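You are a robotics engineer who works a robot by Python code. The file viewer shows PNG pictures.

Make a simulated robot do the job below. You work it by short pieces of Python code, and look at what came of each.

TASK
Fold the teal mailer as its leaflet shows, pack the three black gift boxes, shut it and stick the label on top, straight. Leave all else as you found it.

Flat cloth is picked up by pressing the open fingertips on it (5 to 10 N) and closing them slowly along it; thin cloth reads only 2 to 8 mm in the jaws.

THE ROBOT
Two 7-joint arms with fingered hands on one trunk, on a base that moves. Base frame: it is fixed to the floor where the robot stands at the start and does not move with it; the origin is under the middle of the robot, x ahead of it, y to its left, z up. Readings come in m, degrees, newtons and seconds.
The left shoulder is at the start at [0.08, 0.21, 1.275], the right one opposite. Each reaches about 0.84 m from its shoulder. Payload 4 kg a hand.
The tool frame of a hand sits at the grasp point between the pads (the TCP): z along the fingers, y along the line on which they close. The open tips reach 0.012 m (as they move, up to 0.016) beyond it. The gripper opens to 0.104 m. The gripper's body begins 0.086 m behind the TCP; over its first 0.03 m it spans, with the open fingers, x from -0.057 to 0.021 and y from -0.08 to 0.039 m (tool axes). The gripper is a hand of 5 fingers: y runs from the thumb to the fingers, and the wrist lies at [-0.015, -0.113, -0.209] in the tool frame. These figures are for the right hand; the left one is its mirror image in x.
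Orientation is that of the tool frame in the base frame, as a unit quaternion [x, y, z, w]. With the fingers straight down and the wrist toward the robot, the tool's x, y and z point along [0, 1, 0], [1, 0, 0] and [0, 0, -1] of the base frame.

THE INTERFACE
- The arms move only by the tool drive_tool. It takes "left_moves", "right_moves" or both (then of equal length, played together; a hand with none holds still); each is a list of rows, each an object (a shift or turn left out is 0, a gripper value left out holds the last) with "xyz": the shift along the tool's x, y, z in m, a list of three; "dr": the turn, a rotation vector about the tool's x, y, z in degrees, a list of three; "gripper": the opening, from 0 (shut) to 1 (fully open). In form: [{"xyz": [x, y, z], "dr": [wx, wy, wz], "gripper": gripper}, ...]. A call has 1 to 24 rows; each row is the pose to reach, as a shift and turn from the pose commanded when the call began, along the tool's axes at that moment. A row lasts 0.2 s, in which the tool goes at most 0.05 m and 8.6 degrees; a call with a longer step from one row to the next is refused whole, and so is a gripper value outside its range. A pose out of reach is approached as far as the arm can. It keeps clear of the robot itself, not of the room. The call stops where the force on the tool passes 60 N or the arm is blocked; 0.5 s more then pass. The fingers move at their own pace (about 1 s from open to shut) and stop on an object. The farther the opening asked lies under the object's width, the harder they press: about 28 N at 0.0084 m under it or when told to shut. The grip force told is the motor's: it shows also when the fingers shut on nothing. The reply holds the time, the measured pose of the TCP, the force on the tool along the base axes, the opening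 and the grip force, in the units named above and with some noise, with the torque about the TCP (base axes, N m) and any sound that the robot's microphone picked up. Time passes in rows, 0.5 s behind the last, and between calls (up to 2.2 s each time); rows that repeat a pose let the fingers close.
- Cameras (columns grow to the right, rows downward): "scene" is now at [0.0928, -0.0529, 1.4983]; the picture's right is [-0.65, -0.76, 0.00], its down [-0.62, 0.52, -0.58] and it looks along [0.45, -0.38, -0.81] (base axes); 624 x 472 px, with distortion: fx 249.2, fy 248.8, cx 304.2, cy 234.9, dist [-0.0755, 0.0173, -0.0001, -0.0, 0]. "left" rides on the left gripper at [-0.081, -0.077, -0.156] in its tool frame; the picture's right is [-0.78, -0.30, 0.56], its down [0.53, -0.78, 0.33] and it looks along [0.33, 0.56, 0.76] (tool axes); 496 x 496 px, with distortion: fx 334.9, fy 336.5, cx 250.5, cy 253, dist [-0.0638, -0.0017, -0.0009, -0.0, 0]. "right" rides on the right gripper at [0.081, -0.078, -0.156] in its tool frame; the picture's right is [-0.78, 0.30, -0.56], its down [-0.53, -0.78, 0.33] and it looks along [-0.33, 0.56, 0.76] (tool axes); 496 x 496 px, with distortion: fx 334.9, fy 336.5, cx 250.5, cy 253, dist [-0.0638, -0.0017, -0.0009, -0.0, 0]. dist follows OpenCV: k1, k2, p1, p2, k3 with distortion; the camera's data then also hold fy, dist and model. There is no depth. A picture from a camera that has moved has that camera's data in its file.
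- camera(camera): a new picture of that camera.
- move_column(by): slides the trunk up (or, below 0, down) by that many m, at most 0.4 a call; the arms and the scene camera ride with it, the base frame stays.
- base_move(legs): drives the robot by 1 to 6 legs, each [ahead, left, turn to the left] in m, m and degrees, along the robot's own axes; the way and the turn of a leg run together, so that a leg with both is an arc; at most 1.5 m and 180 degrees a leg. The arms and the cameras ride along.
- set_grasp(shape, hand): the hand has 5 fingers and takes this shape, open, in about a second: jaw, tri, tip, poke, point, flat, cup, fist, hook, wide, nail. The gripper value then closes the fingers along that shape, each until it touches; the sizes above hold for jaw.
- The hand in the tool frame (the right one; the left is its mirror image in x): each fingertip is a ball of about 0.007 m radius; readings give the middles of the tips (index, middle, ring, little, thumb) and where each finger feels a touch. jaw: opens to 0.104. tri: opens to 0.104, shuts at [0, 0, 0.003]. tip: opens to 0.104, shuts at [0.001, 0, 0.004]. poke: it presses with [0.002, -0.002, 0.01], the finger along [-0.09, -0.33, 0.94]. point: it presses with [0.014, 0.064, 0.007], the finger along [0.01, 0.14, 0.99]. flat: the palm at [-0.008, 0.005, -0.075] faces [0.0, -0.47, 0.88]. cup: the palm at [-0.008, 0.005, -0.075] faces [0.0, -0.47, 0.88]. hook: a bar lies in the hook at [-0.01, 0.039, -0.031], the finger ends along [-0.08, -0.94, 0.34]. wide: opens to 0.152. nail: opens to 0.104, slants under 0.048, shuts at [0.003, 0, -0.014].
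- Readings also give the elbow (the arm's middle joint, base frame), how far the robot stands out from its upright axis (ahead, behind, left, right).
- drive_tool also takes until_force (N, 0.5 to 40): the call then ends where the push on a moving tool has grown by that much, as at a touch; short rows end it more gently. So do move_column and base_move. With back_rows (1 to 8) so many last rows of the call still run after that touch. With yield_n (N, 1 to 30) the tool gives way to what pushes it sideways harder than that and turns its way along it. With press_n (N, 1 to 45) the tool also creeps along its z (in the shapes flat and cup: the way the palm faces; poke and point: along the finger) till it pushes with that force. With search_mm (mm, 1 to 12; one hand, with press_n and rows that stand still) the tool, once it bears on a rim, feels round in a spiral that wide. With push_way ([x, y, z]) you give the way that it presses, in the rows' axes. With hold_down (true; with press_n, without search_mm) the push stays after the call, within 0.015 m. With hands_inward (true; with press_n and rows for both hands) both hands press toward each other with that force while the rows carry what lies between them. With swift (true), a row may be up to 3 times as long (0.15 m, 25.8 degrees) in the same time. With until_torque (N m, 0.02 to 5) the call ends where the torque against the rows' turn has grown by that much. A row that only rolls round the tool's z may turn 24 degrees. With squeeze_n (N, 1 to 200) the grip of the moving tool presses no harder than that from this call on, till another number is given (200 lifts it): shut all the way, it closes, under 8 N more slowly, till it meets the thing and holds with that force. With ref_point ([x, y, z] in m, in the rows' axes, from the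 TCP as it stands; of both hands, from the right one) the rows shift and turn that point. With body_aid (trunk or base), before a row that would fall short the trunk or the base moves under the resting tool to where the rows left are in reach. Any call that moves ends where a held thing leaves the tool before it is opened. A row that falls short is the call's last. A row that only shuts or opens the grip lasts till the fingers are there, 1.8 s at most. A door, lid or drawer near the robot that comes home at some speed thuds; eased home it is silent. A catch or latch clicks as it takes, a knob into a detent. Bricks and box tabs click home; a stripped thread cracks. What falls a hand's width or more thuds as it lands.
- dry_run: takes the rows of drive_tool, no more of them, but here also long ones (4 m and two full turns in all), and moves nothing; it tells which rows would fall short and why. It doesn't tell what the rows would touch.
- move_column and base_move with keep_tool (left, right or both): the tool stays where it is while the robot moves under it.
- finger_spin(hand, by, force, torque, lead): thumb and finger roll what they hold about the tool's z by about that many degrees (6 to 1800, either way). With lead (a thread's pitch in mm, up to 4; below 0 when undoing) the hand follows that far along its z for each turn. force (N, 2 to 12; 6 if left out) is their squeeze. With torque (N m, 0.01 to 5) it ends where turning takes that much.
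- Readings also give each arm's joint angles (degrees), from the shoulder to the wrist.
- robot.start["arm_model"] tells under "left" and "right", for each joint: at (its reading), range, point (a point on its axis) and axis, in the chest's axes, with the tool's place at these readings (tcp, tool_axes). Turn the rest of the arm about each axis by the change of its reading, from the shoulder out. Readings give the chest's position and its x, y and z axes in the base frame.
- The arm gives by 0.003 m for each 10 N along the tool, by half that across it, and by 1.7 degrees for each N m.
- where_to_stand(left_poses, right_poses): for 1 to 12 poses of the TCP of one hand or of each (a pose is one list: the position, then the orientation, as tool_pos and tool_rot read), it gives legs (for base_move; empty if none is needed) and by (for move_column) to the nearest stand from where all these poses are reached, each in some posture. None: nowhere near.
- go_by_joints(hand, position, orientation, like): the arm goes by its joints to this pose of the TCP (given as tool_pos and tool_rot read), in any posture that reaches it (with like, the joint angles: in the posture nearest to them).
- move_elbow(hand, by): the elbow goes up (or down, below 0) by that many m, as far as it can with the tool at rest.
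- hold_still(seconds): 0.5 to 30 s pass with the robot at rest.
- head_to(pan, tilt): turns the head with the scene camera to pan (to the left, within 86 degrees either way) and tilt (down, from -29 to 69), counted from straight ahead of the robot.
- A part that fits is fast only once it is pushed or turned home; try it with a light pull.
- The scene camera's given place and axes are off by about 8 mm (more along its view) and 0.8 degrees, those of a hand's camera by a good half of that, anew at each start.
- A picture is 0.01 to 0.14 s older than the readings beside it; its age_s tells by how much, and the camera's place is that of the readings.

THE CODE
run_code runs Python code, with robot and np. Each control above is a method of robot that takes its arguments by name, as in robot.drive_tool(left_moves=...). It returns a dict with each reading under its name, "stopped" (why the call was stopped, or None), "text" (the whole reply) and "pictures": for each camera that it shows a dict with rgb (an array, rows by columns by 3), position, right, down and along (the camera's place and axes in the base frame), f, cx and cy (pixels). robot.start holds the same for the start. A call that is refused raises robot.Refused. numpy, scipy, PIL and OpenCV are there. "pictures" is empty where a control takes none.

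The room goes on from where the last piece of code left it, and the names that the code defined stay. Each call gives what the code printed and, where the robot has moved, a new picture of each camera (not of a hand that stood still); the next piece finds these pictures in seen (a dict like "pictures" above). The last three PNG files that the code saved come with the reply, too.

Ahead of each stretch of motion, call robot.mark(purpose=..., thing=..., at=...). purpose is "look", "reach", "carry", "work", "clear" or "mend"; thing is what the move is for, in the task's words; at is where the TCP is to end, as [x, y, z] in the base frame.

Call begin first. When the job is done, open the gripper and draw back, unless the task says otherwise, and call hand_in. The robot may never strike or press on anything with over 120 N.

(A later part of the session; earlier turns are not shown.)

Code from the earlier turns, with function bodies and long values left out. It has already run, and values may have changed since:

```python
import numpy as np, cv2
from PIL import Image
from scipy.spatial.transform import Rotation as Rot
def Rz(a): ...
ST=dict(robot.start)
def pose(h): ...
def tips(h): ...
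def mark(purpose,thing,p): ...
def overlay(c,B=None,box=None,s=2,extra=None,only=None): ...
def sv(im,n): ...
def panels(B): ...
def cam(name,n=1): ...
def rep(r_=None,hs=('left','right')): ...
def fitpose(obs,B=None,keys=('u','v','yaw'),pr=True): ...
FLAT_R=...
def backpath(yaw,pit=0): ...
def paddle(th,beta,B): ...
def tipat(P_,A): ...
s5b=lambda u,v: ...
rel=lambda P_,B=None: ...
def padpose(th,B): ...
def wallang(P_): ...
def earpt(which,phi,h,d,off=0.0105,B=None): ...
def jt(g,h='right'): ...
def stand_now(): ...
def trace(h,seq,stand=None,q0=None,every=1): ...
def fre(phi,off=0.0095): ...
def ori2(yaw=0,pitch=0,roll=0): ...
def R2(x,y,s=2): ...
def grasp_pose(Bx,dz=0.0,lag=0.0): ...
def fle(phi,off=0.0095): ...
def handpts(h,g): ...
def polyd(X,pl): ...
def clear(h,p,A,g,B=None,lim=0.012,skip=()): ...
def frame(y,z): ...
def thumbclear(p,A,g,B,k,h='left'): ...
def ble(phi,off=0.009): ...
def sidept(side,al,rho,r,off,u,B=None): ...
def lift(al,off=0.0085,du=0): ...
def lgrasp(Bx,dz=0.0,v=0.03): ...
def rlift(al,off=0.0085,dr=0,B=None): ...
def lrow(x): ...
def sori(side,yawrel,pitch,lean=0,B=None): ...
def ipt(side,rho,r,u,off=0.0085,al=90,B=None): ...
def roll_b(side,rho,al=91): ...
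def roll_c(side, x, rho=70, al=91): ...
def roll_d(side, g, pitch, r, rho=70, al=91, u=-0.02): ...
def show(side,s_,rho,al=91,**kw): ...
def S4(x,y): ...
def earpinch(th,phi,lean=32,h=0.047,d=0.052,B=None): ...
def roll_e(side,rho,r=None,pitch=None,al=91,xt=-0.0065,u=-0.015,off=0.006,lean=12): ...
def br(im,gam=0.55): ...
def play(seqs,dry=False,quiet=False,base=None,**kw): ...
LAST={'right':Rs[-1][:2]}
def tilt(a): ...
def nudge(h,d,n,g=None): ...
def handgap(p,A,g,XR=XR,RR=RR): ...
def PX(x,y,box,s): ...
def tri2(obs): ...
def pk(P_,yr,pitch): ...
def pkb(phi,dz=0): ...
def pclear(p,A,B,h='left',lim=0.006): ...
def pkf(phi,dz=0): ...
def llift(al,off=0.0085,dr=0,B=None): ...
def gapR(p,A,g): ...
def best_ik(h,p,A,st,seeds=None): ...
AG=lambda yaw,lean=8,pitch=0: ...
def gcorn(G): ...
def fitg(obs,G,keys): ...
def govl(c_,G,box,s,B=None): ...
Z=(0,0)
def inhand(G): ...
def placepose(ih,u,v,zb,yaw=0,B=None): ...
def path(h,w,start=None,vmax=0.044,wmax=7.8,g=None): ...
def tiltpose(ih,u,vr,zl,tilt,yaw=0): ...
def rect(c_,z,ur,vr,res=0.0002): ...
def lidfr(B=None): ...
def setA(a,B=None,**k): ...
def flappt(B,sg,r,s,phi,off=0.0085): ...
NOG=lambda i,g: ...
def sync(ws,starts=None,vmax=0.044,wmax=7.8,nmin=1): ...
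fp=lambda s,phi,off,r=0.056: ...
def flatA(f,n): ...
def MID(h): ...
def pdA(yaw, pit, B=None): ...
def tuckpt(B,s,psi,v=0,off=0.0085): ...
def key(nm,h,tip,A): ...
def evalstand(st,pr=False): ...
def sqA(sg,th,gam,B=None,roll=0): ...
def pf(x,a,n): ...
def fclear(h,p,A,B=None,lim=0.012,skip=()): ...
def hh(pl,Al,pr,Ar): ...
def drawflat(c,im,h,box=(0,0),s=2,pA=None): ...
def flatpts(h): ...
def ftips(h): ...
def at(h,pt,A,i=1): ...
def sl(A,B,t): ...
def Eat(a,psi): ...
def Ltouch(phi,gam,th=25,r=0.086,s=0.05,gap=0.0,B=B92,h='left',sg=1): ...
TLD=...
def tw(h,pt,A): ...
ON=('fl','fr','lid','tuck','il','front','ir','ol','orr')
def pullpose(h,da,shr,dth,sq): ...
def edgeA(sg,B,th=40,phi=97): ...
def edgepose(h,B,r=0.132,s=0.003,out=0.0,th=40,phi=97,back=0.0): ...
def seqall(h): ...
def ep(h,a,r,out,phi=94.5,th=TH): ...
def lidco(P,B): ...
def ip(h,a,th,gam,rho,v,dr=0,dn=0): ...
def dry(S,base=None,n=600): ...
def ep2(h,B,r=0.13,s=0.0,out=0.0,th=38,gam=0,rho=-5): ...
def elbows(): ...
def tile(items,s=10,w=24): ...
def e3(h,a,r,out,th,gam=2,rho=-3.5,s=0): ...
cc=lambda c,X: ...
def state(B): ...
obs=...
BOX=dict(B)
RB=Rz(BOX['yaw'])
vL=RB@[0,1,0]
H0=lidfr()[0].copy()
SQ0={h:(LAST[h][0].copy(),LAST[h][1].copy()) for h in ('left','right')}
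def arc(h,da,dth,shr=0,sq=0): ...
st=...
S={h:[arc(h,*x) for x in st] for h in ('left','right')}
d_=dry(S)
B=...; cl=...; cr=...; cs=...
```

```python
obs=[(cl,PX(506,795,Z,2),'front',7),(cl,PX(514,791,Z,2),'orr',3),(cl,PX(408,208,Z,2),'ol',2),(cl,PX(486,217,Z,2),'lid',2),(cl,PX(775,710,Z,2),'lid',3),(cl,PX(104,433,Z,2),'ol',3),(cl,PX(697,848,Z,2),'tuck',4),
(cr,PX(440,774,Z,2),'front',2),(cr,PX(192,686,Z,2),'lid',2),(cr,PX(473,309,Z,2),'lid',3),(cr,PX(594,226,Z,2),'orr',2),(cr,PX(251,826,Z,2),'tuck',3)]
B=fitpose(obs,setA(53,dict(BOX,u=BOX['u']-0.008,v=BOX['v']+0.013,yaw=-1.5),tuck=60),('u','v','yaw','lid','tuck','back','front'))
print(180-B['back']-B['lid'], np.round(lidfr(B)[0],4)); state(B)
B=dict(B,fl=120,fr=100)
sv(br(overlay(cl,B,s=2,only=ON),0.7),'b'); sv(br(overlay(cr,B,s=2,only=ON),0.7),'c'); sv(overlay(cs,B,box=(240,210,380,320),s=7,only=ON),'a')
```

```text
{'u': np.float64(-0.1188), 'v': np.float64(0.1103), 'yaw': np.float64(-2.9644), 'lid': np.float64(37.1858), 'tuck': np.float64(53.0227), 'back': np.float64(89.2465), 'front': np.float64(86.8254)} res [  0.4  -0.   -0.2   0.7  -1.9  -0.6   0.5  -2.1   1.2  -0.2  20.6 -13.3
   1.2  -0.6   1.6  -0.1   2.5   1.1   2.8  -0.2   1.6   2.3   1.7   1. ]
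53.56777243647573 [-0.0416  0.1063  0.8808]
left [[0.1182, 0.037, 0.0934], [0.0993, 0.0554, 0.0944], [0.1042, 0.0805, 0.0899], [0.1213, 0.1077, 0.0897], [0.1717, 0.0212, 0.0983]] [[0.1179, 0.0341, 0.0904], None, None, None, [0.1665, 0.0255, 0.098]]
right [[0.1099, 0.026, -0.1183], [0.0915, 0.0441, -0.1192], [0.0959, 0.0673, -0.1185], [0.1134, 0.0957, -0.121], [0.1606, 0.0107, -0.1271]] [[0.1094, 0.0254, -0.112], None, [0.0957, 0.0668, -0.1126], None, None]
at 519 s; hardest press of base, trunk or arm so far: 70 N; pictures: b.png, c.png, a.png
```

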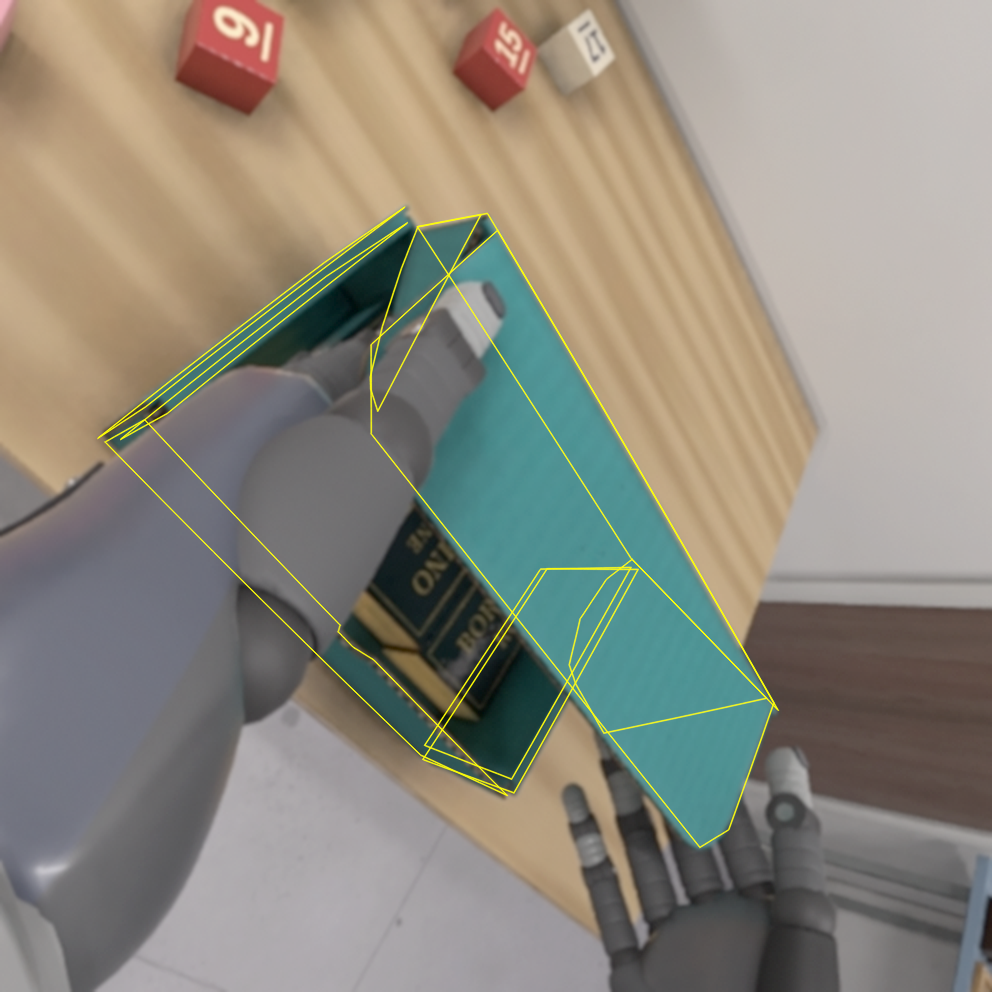

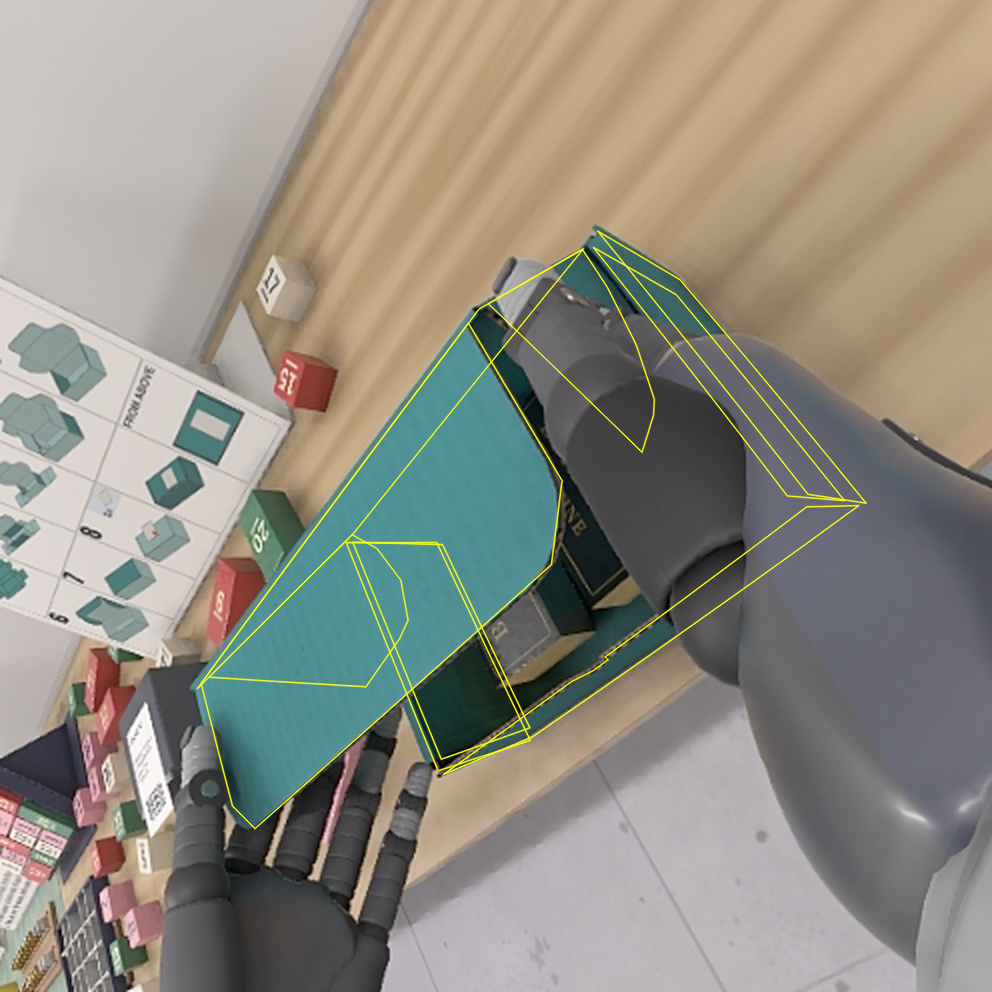

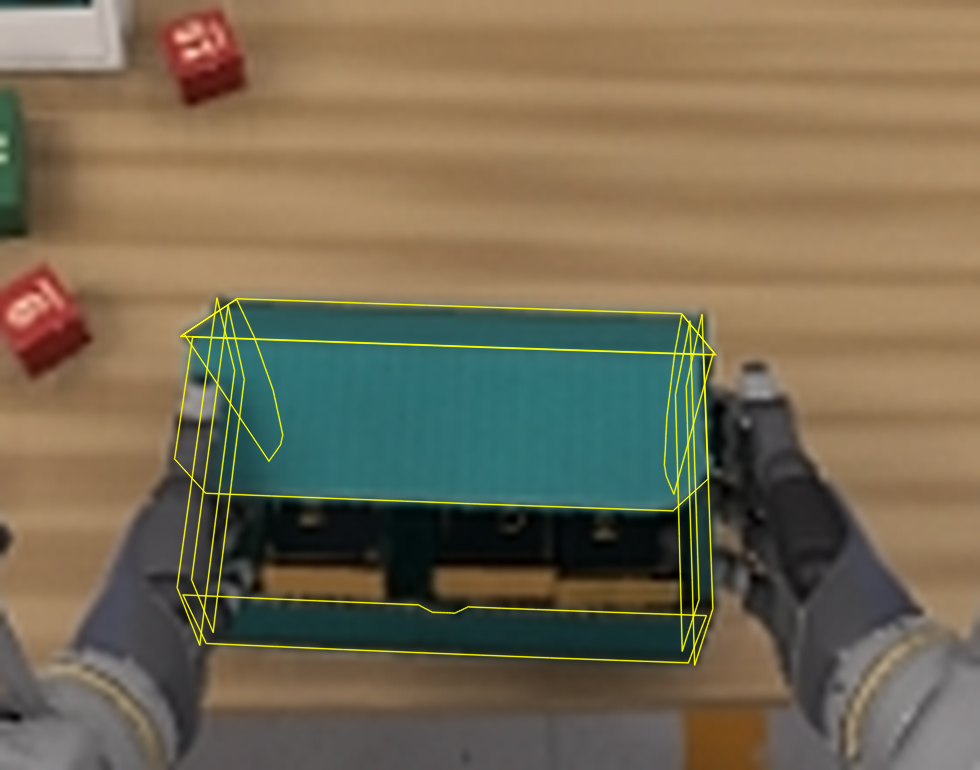

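```python
BOX=dict(B,fl=124,fr=92); RB=Rz(BOX['yaw']); vL=RB@[0,1,0]; uF=RB@[1,0,0]; H0=lidfr()[0].copy(); a0=180-BOX['back']-BOX['lid']
def onlid(a,pit=None,yaw=30,r=0.014,v=-0.015,off=0.0075,h='right',B=None):
    Bx=setA(a,B); H,d,n,vv,hw,L=lidfr(Bx); A=pdA(yaw,a-2 if pit is None else pit,Bx)
    return H+r*d+v*vv-off*n-A@TLD[h][1],A
def ridge(a): H,d,n,vv,hw,L=lidfr(setA(a)); return H+L*d
pF,AF=onlid(34)
print('final',fclear('right',pF,AF,setA(34,tuck=48,fl=88,fr=88),0.02))
pA=pF+ridge(a0)-ridge(34)
print('arrive',fclear('right',pA,AF,BOX,0.02),hh(*pose('left'),pA,AF))
pr,Ar=pose('right'); t0=rel(tips('right')[1]); tA=rel(pA+AF@MID('right')); print(np.round(t0,3),np.round(tA,3))
wR=[tw('right',[t0[0]+0.002,-0.142,t0[2]+0.006],sl(Ar,AF,0.04)),tw('right',[0.02,-0.15,0.97],sl(Ar,AF,0.35)),tw('right',[0.07,-0.10,0.985],sl(Ar,AF,0.75)),(pA+[0,-0.008,0.016],sl(Ar,AF,0.97)),(pA,AF)]
sR=path('right',wR,g=NOG)
for p,A,_ in sR: print(np.round(rel(p+A@MID('right')),3),fclear('right',p,A,BOX,0.014),hh(*pose('left'),p,A)[0])
trace('right',sR+[(pF,AF,None)],every=4); print(dry({'right':sR},{'right':pose('right')}))
```

```text
final {'back': ('ring_t', 4), 'lid': ('mid_t', -7), 'tuck': ('thenar', -4), 'fr': ('palm', 5)}
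arrive {'lid': ('thenar', -4), 'tuck': ('thenar', -4), 'fr': ('palm', 8)} (95, 'idx_t', 'th')
[-0.012 -0.119  0.928] [ 0.101 -0.016  0.927]
[-0.012 -0.138  0.933] {} 211
[-0.005 -0.149  0.94 ] {} 224
[ 0.003 -0.153  0.949] {} 230
[ 0.01  -0.154  0.958] {} 231
[ 0.017 -0.152  0.967] {} 229
[ 0.024 -0.147  0.973] {} 224
[ 0.032 -0.14   0.979] {} 217
[ 0.041 -0.132  0.983] {} 208
[ 0.051 -0.122  0.985] {} 198
[ 0.061 -0.111  0.986] {} 187
[ 0.07  -0.1    0.985] {} 176
[ 0.084 -0.081  0.978] {} 160
[ 0.098 -0.054  0.963] {} 138
[ 0.102 -0.027  0.942] {'lid': ('thenar', 10), 'tuck': ('thenar', 10)} 109
[ 0.101 -0.016  0.927] {'lid': ('thenar', -4), 'tuck': ('thenar', -4), 'fr': ('palm', 8)} 95
0 [-29 -28  18  98  65 -26  44] 0.0 0.0 elb [-0.65 -0.17  1.17] wr [-0.36 -0.12  1.09]
4 [-37 -23  34 100  60 -44  25] 0.0 0.0 elb [-0.62 -0.18  1.15] wr [-0.32 -0.16  1.13]
8 [-45 -12  45  98  47 -58   7] 0.0 0.0 elb [-0.57 -0.15  1.13] wr [-0.27 -0.14  1.15]
12 [-46   6  46  86  27 -62 -17] 0.0 0.0 elb [-0.51 -0.08  1.12] wr [-0.21 -0.08  1.14]
15 [-51   2  40  76  26 -46 -21] 0.0 0.0 elb [-0.52 -0.1   1.12] wr [-0.23 -0.04  1.08]
every row is in reach
at 519 s; hardest press of base, trunk or arm so far: 70 N; pictures: scene
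```

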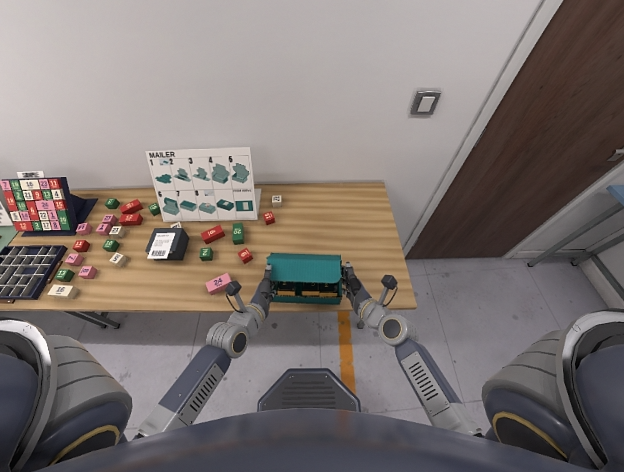

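```python
pF,AF=onlid(36); pA=pF+ridge(a0)-ridge(35)
wR=[tw('right',[t0[0]+0.002,-0.142,t0[2]+0.006],sl(Ar,AF,0.04)),tw('right',[0.02,-0.15,0.97],sl(Ar,AF,0.35)),tw('right',[0.07,-0.10,0.985],sl(Ar,AF,0.75)),(pA+[0.002,-0.008,0.018],sl(Ar,AF,0.97)),(pA+[0,0,0.006],AF),(pA,AF)]
sR=path('right',wR,g=NOG); print([fclear('right',p,A,BOX,0.012) for p,A,_ in sR[-4:]])
mark('reach','top of the lid, to hold it down',pA)
r_=play({'right':sR}); rep(None,('left',)); print(ST['left_touch'],elbows()); state(BOX)
cr=cam('right',3); cl=cam('left',3); cs=cam('scene',3)
sv(br(overlay(cl,BOX,s=2,only=ON),0.7),'b'); sv(br(overlay(cr,BOX,s=2,only=ON),0.7),'c'); sv(overlay(cs,BOX,box=(240,210,380,320),s=7,only=ON),'a')
```

```text
[{}, {}, {'lid': ('thenar', 11), 'tuck': ('thenar', 11)}, {'lid': ('thenar', -1), 'tuck': ('thenar', -1), 'fr': ('palm', 11)}]
t 523.1 stopped: None
  > right_touch: [-, -, -, -, [0.0142, -0.0206, -0.0797]]
  > hardest press of base, trunk or arm so far: 70 N
  > stops so far: 1
  right p [-0.1201  0.0627  0.9191] z [-0.15  0.24 -0.96] y [ 0.92  0.39 -0.04] F [ 0.7 -0.2  1.2] op 0.0957 gf 0.1 q [-54  13  54  78  19 -59 -25]
  left p [-0.2008  0.1394  0.9949] z [ 0.41 -0.89 -0.21] y [ 0.69  0.45 -0.56] F [-1.9  0.6  3.3] op 0.0959 gf 0.0 q [-31 -27   7  99  27 -14  86]
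[[-0.0168, 0.0465, -0.0598], None, None, None, [-0.0361, 0.0611, -0.0464]] [[-0.055, 0.287, -0.26], [0.097, -0.161, -0.297]]
left [[0.1202, 0.0368, 0.0941], [0.1018, 0.0539, 0.093], [0.1061, 0.0804, 0.0888], [0.1232, 0.1076, 0.0888], [0.171, 0.0232, 0.098]] [[0.1789, 0.0509, 0.1012], None, None, None, [0.1662, 0.0264, 0.099]]
right [[0.0434, -0.0427, -0.0011], [0.0244, -0.0512, -0.0146], [0.0211, -0.0523, -0.0383], [0.0316, -0.048, -0.0704], [0.0945, -0.0265, 0.0009]] [None, None, None, None, [0.1482, -0.0006, -0.063]]
at 523 s; hardest press of base, trunk or arm so far: 70 N; pictures: scene, right, left, b.png, c.png, a.png
```

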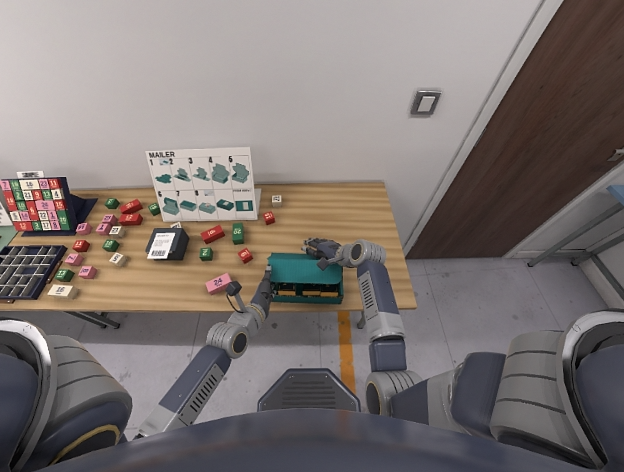

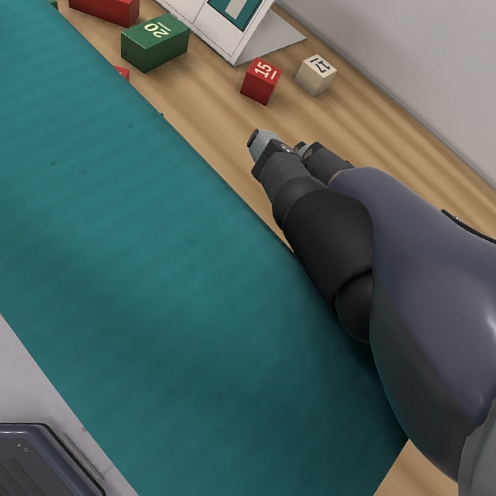

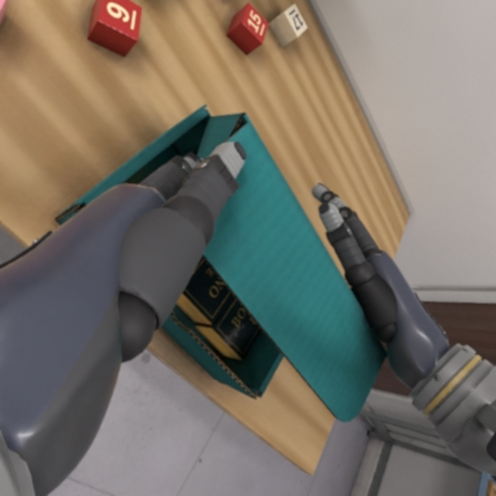

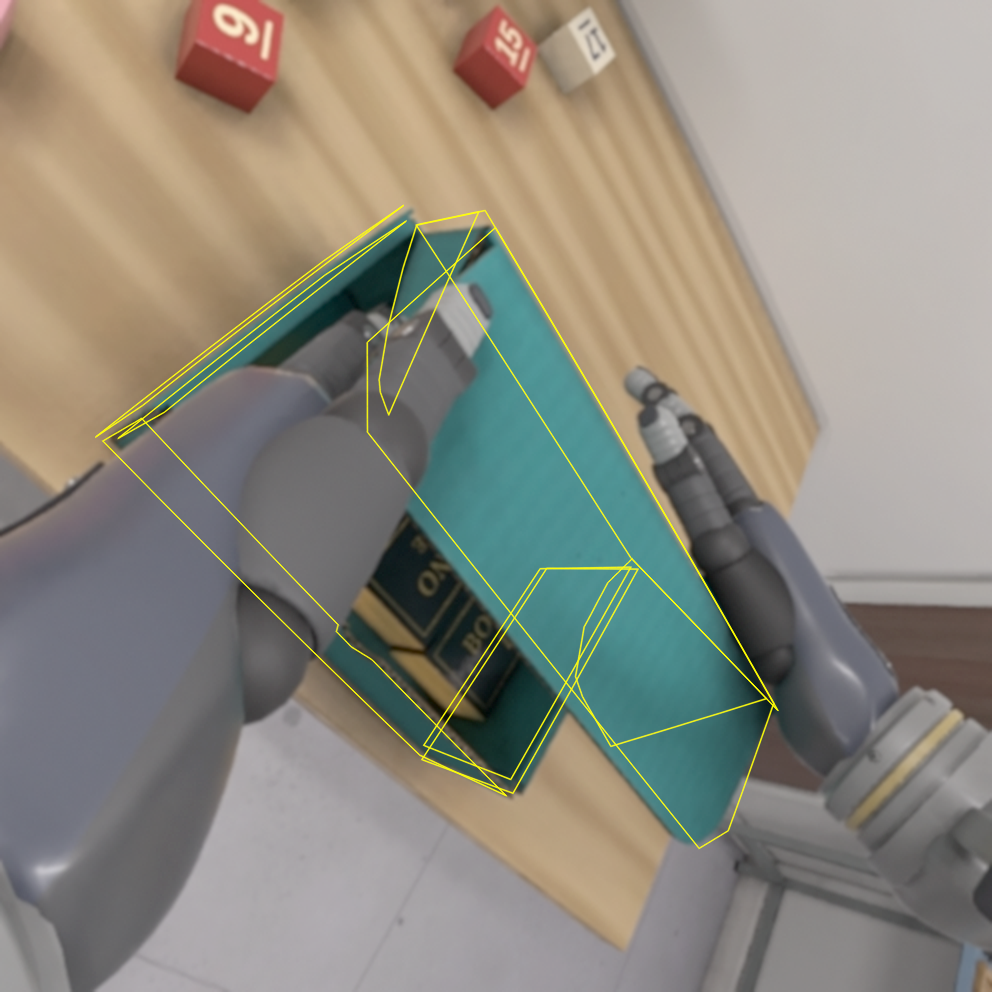

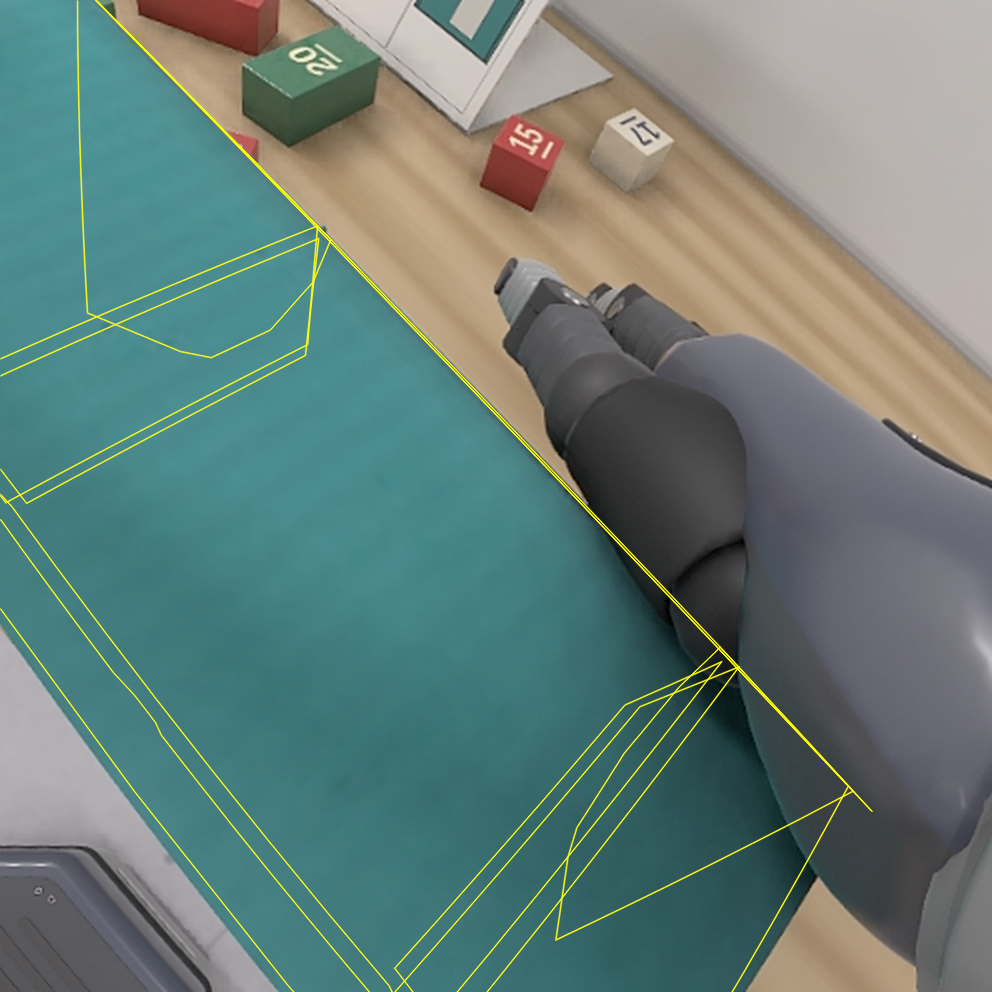

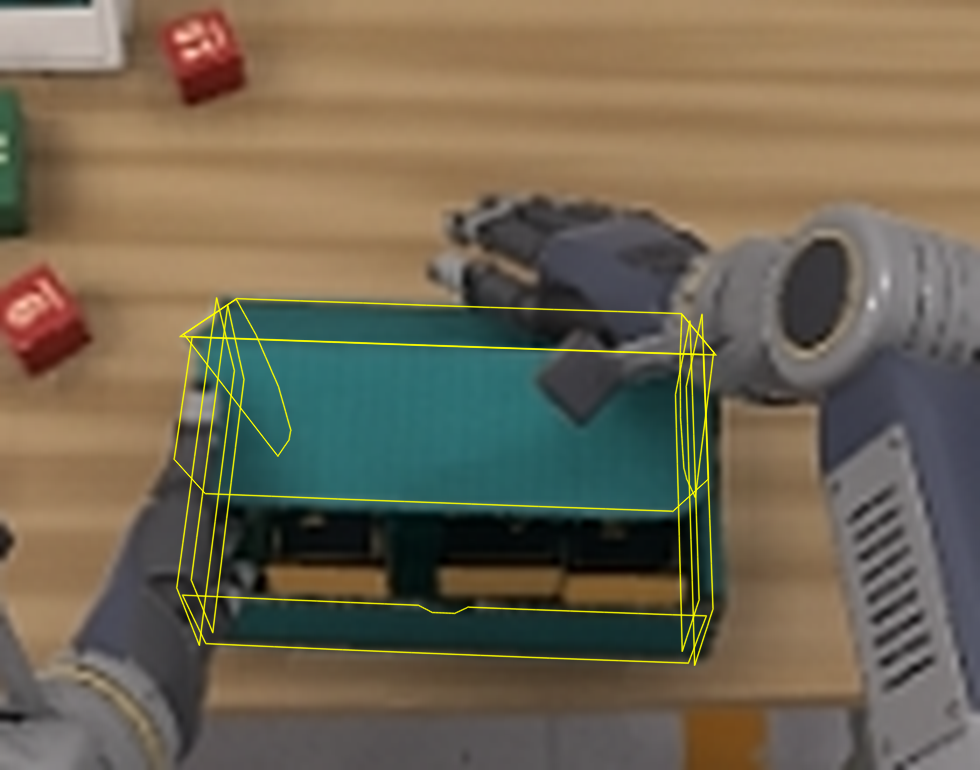

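```python
BOX=setA(52.5,dict(BOX,v=BOX['v']-0.003),tuck=56); H0=lidfr()[0].copy()
pA,AF=LAST['right']
pF=pA+ridge(35)-ridge(52.5)
print('R final tips',lidco(pF+TLD['right']@AF.T,setA(35)).tolist())
def tpose(a,psi,pit,s=0.043,v=0.035,yaw=-30,off=0.008,B=None):
    Bx=setA(a,B); A=pdA(yaw,pit,Bx); T=(ftips('left')[1]+ftips('left')[2])/2
    return tuckpt(Bx,s,psi,v,off)-A@T,A
pT,AT_=tpose(35,45,25,off=0.022)
pl,Al=pose('left'); t0=rel(tips('left')[1]); print(np.round(t0,3),np.round(rel(pT+AT_@MID('left')),3))
wL=[(pl+vL*0.02,Al),(pl+vL*0.042-uF*0.004+[0,0,0.002],sl(Al,AT_,0.02)),tw('left',[-0.045,0.145,0.965],sl(Al,AT_,0.35)),tw('left',[-0.08,0.095,0.99],sl(Al,AT_,0.75)),(pT,AT_)]
sL=path('left',wL,vmax=0.03,g=NOG); n=len(sL)
aa=np.interp(np.arange(n),[0,3,5,n-4,n-2,n-1],[52.5,52.5,50.5,37,35,35])
sR=[(pA+ridge(a)-ridge(52.5),AF,None) for a in aa]
for (p,A,_),(q,Bq_,_),a in zip(sL,sR,aa): print(round(a,1),np.round(rel(p+A@MID('left')),3),fclear('left',p,A,setA(a,tuck=46,fl=88),0.012),hh(p,A,q,Bq_))
push=[tpose(35,psi,pit)+(None,) for psi,pit in ((45,25),(60,20),(75,15),(90,10),(105,6))]+[tpose(22,103,6)+(None,)]
trace('left',sL+push,every=3); 
low=[onlid(a,r=0.014,v=-0.015)+(None,) for a in (30,22,12,2)]
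trace('right',sR[-1:]+low)
print(dry({'left':sL,'right':sR})); print([hh(*x[:2],pF,AF) for x in push])
```

```text
R final tips [[0.0346, -0.0091, 0.0024], [0.0131, -0.0103, -0.012], [0.0108, -0.0091, -0.0351], [0.0211, -0.0103, -0.0678], [0.0872, -0.0094, 0.0046]]
[-0.027  0.096  0.931] [-0.093  0.023  0.982]
52.5 [-0.029  0.104  0.932] {'tuck': ('th', -1), 'fl': ('idx_t', -4)} (106, 'idx_t', 'th')
52.5 [-0.031  0.13   0.935] {'fl': ('ring_t', 7)} (129, 'idx_t', 'th')
52.5 [-0.03   0.14   0.942] {} (135, 'idx_t', 'th')
52.5 [-0.032  0.146  0.947] {} (140, 'idx_t', 'th')
51.5 [-0.035  0.149  0.953] {} (142, 'idx_t', 'th')
50.5 [-0.04   0.149  0.958] {} (143, 'idx_t', 'th')
49.0 [-0.044  0.146  0.964] {} (140, 'idx_t', 'th')
47.5 [-0.048  0.141  0.969] {} (137, 'idx_t', 'th')
46.0 [-0.054  0.134  0.974] {'tuck': ('idx_t', 9)} (134, 'idx_t', 'th')
44.5 [-0.06   0.127  0.979] {'tuck': ('idx_t', 7)} (130, 'th', 'cam')
43.0 [-0.067  0.118  0.983] {'tuck': ('mid_t', 3)} (119, 'th', 'cam')
41.5 [-0.073  0.11   0.987] {'tuck': ('mid_t', 1)} (109, 'th', 'cam')
40.0 [-0.078  0.1    0.989] {'tuck': ('mid_t', 7)} (100, 'th', 'cam')
38.5 [-0.082  0.09   0.99 ] {'tuck': ('ring_t', 7)} (91, 'th', 'cam')
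37.0 [-0.085  0.074  0.99 ] {'tuck': ('ring_t', 11)} (79, 'th', 'cam')
36.0 [-0.089  0.055  0.988] {} (67, 'th', 'cam')
35.0 [-0.092  0.033  0.984] {} (56, 'th', 'cam')
35.0 [-0.093  0.023  0.982] {} (54, 'th', 'cam')
0 [-36 -28  12  99  31 -14  84] 0.0 0.0 elb [-0.64  0.41  1.17] wr [-0.37  0.29  1.09]
3 [-61 -40  29 101  40  -8  78] 0.0 0.0 elb [-0.61  0.49  1.2 ] wr [-0.37  0.34  1.1 ]
6 [-70 -48  30 104  35  -6  71] 0.0 0.0 elb [-0.6   0.53  1.23] wr [-0.38  0.36  1.11]
9 [-72 -52  29 107  27  -8  63] 0.0 0.0 elb [-0.59  0.55  1.25] wr [-0.39  0.36  1.12]
12 [-74 -53  28 111  17 -13  55] 0.0 0.0 elb [-0.58  0.55  1.26] wr [-0.4   0.35  1.14]
15 [-78 -49  27 113   6 -23  47] 0.0 0.0 elb [-0.56  0.55  1.24] wr [-0.39  0.32  1.15]
18 [-82 -43  26 110   0 -28  43] 0.0 0.0 elb [-0.55  0.53  1.22] wr [-0.39  0.29  1.13]
21 [-52 -34  12  92 -23  -3  38] 0.0 0.0 elb [-0.62  0.46  1.18] wr [-0.41  0.29  1.05]
23 [-37 -28   7  78 -25  11  29] 0.0 0.0 elb [-0.64  0.41  1.17] wr [-0.42  0.29  0.99]
0 [-59   4  51  76  25 -50 -21] 0.0 0.0 elb [-0.52 -0.09  1.12] wr [-0.22 -0.04  1.09]
1 [-62  -1  48  76  29 -39 -22] 0.0 0.0 elb [-0.53 -0.11  1.12] wr [-0.24 -0.05  1.06]
2 [-64  -5  45  73  34 -25 -25] 0.0 0.0 elb [-0.54 -0.14  1.12] wr [-0.27 -0.05  1.04]
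3 [-88 -11  55  66  42  -4 -27] 0.0 0.0 elb [-0.53 -0.17  1.13] wr [-0.29 -0.04  1.  ]
4 [-106  -13   63   54   37   16  -18] 0.0 0.0 elb [-0.5  -0.18  1.13] wr [-0.31 -0.04  0.95]
every row is in reach
[(62, 'th', 'cam'), (68, 'mid_t', 'thenar'), (67, 'mid_t', 'thenar'), (65, 'mid_t', 'th'), (59, 'mid_t', 'th'), (81, 'mid_t', 'th')]
at 523 s; hardest press of base, trunk or arm so far: 70 N; pictures: scene
```

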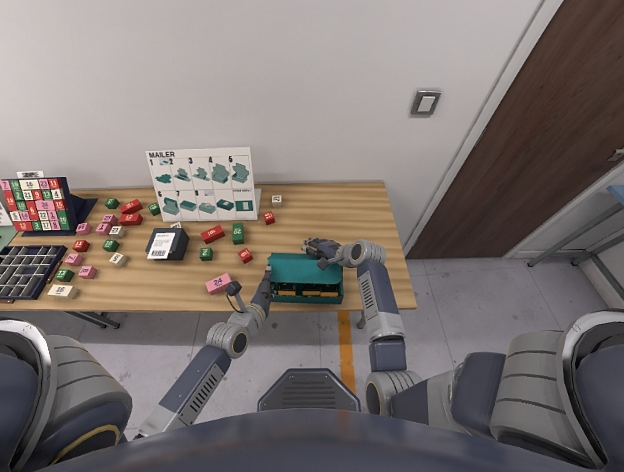

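```python
wL=[(pl+vL*0.02,Al),(pl+vL*0.042-uF*0.004+[0,0,0.002],sl(Al,AT_,0.02)),tw('left',[-0.045,0.148,0.972],sl(Al,AT_,0.35)),tw('left',[-0.08,0.10,0.997],sl(Al,AT_,0.75)),(pT,AT_)]
sL=path('left',wL,vmax=0.03,g=NOG); n=len(sL)
aa=np.interp(np.arange(n),[0,2,3,10,12,n-1],[52.5,52.5,51.5,37,35,35])
sR=[(pA+ridge(a)-ridge(52.5),AF,None) for a in aa]
print([min([v[1] for v in fclear('left',p,A,setA(a,tuck=45,fl=88),0.03).values()]+[99]) for (p,A,_),a in zip(sL,aa)])
mark('work','lower the lid; left hand to the tuck',pT)
r_=play({'left':sL,'right':sR},base={'right':LAST['right']}); print(elbows())
B=setA(35,tuck=46,fl=88,fr=88); state(B)
cr=cam('right',3); cl=cam('left',3); cs=cam('scene',3)
sv(br(overlay(cl,B,s=2,only=ON),0.7),'b'); sv(br(overlay(cr,B,s=2,only=ON),0.7),'c'); sv(overlay(cs,B,box=(240,210,380,320),s=7,only=ON),'a')
```

```text
[-4, 7, 18, 25, 29, 29, 26, 23, 22, 18, 19, 21, 24, 22, 21, 19, 15, 13]
t 527.2 stopped: None
  > right_touch: [-, -, -, -, [0.0215, 0.0016, -0.0668]]
  > hardest press of base, trunk or arm so far: 70 N
  > stops so far: 1
  left p [-0.3052  0.1713  0.9562] z [-0.02 -0.25 -0.97] y [ 0.87 -0.49  0.11] F [-0.4  0.3 -0.2] op 0.0 gf 0.1 q [-82 -45  26 113   2 -29  43]
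  right p [-0.1504  0.0633  0.8852] z [-0.15  0.24 -0.96] y [ 0.92  0.39 -0.04] F [2.  0.2 2.4] op 0.0957 gf 0.2 q [-59   5  52  77  24 -51 -21]
[[0.038, 0.428, -0.199], [0.071, -0.189, -0.299]]
left [[0.2167, 0.0204, 0.0087], [0.1959, 0.0107, 0.0199], [0.1936, 0.0116, 0.047], [0.2043, 0.0107, 0.0772], [0.2699, 0.0228, 0.0057]] [[0.2719, 0.0171, 0.0341], None, None, None, [0.2645, 0.0205, 0.0077]]
right [[0.0332, -0.0091, 0.0011], [0.0125, -0.0112, -0.0124], [0.009, -0.0113, -0.0361], [0.0203, -0.0105, -0.0682], [0.0873, -0.0107, 0.0041]] [None, None, None, None, [0.1273, -0.0017, -0.0418]]
at 527 s; hardest press of base, trunk or arm so far: 70 N; pictures: scene, right, left, b.png, c.png, a.png
```

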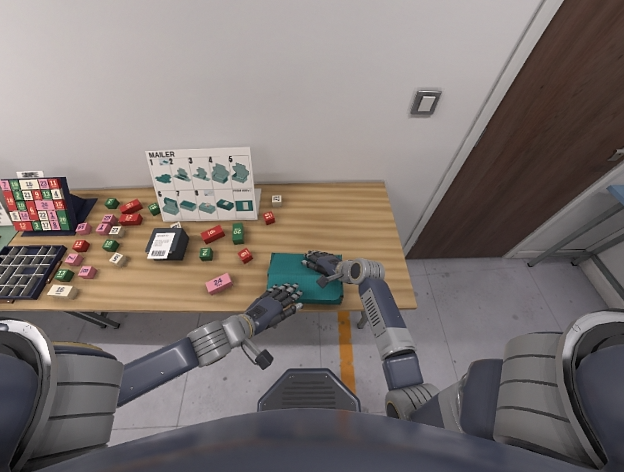

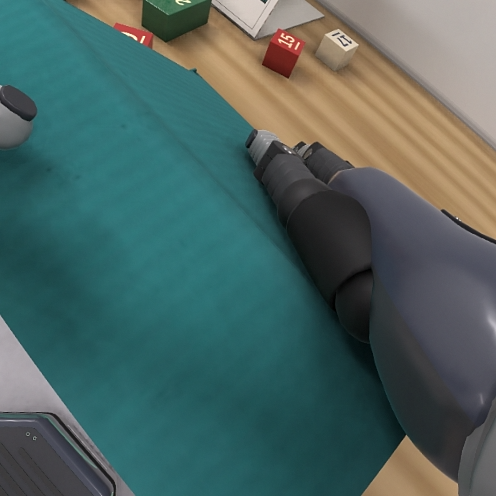

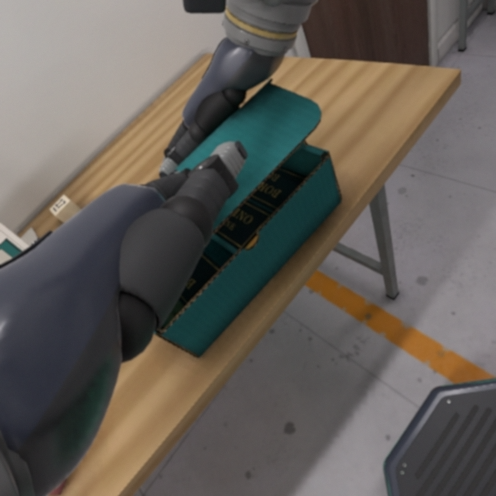

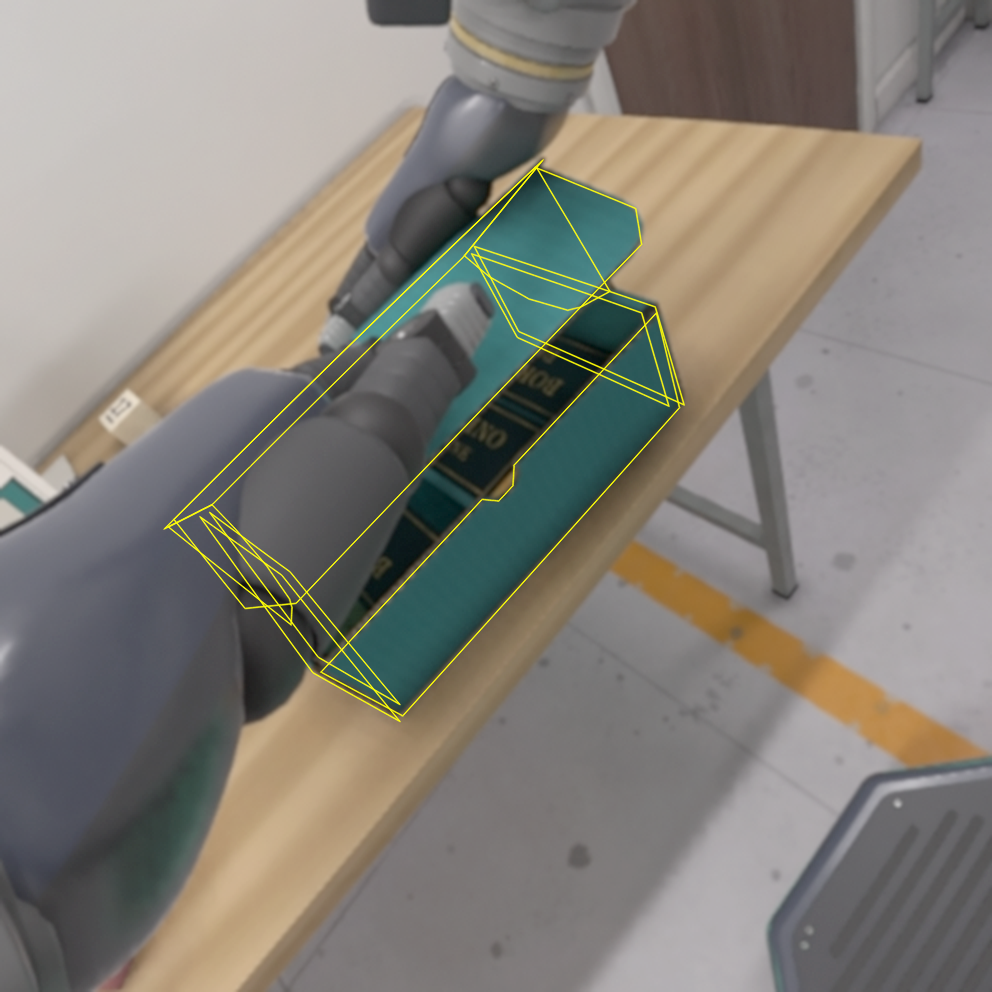

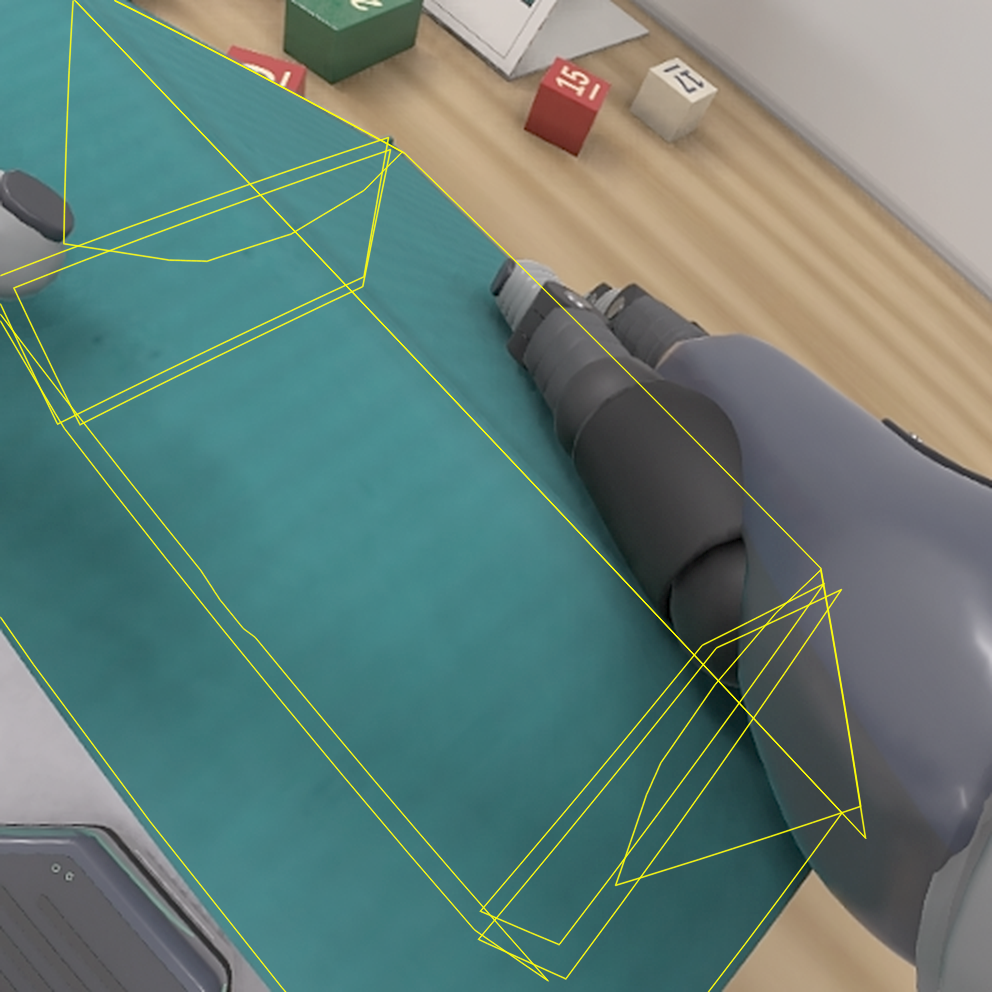

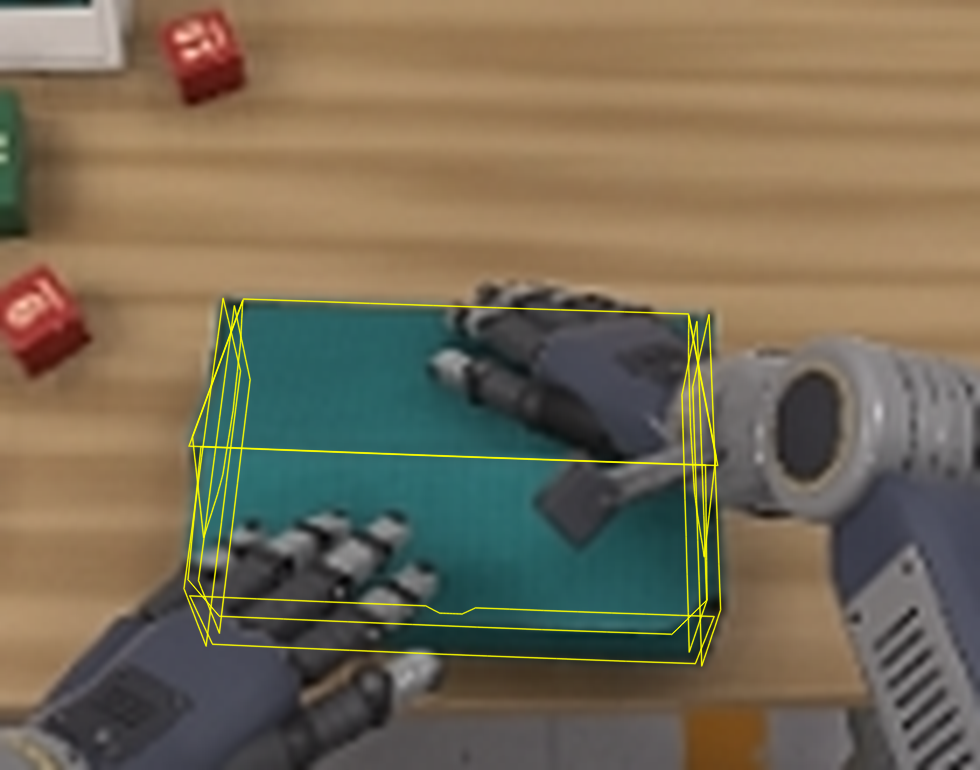

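```python
import inspect
B35=setA(35,tuck=46,fl=88,fr=88)
cs=cam('scene',3); cl=cam('left',2); cr=cam('right',2)
Image.fromarray(overlay(cs,B35,(240,210,380,320),7,only=['lid','tuck','front'])).save('a.png')
Image.fromarray(overlay(cl,B35,None,2,only=['lid','tuck','front'])).save('b.png')
Image.fromarray(overlay(cr,B35,None,2,only=['lid','tuck','front'])).save('c.png')
state(B35); print(panels(B35).keys()); print(np.round(panels(B35)['tuck'],4)); print(np.round(panels(B35)['front'],4)); print(np.round(panels(B35)['lid'],4))
print(TLD, FLAT_R)
```

```text
left [[0.2167, 0.0204, 0.0087], [0.1959, 0.0107, 0.0199], [0.1936, 0.0116, 0.047], [0.2043, 0.0107, 0.0772], [0.2699, 0.0228, 0.0057]] [[0.2719, 0.0171, 0.0341], None, None, None, [0.2645, 0.0205, 0.0077]]
right [[0.0332, -0.0091, 0.0011], [0.0125, -0.0112, -0.0124], [0.009, -0.0113, -0.0361], [0.0203, -0.0105, -0.0682], [0.0873, -0.0107, 0.0041]] [None, None, None, None, [0.1273, -0.0017, -0.0418]]
dict_keys(['floor', 'slot0', 'slot1', 'slot2', 'slot3', 'front', 'back', 'lid', 'tuck', 'efl', 'ebl', 'ol', 'il', 'fl', 'efr', 'ebr', 'orr', 'ir', 'fr'])
[[-0.1703  0.0026  0.9672]
 [-0.1592  0.2168  0.9672]
 [-0.2148  0.2196  0.9564]
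 [-0.2297  0.206   0.9536]
 [-0.2393  0.0206  0.9536]
 [-0.2259  0.0055  0.9564]]
[[-0.2012 -0.0082  0.8025]
 [-0.1888  0.2307  0.8025]
 [-0.1932  0.2309  0.8807]
 [-0.1988  0.1228  0.8807]
 [-0.1985  0.1166  0.8704]
 [-0.199   0.1063  0.8704]
 [-0.1999  0.1002  0.8807]
 [-0.2055 -0.008   0.8807]]
[[-0.0474 -0.0089  0.8808]
 [-0.0358  0.2155  0.8808]
 [-0.1589  0.2219  0.9672]
 [-0.1706 -0.0025  0.9672]]
{'right': array([[ 0.0121,  0.096 , -0.0246],
       [-0.0111,  0.1065, -0.02  ],
       [-0.0323,  0.0975, -0.0234],
       [-0.0554,  0.0758, -0.0365],
       [ 0.0403,  0.0574, -0.0466]]), 'left': array([[-0.0121,  0.096 , -0.0246],
       [ 0.0111,  0.1065, -0.02  ],
       [ 0.0323,  0.0975, -0.0234],
       [ 0.0554,  0.0758, -0.0365],
       [-0.0403,  0.0574, -0.0466]])} [[ 0.0105  0.0936 -0.0209]
 [-0.0111  0.1022 -0.0153]
 [-0.0326  0.094  -0.0198]
 [-0.052   0.0729 -0.032 ]
 [ 0.043   0.055  -0.0465]]
at 527 s; hardest press of base, trunk or arm so far: 70 N; pictures: a.png, b.png, c.png
```

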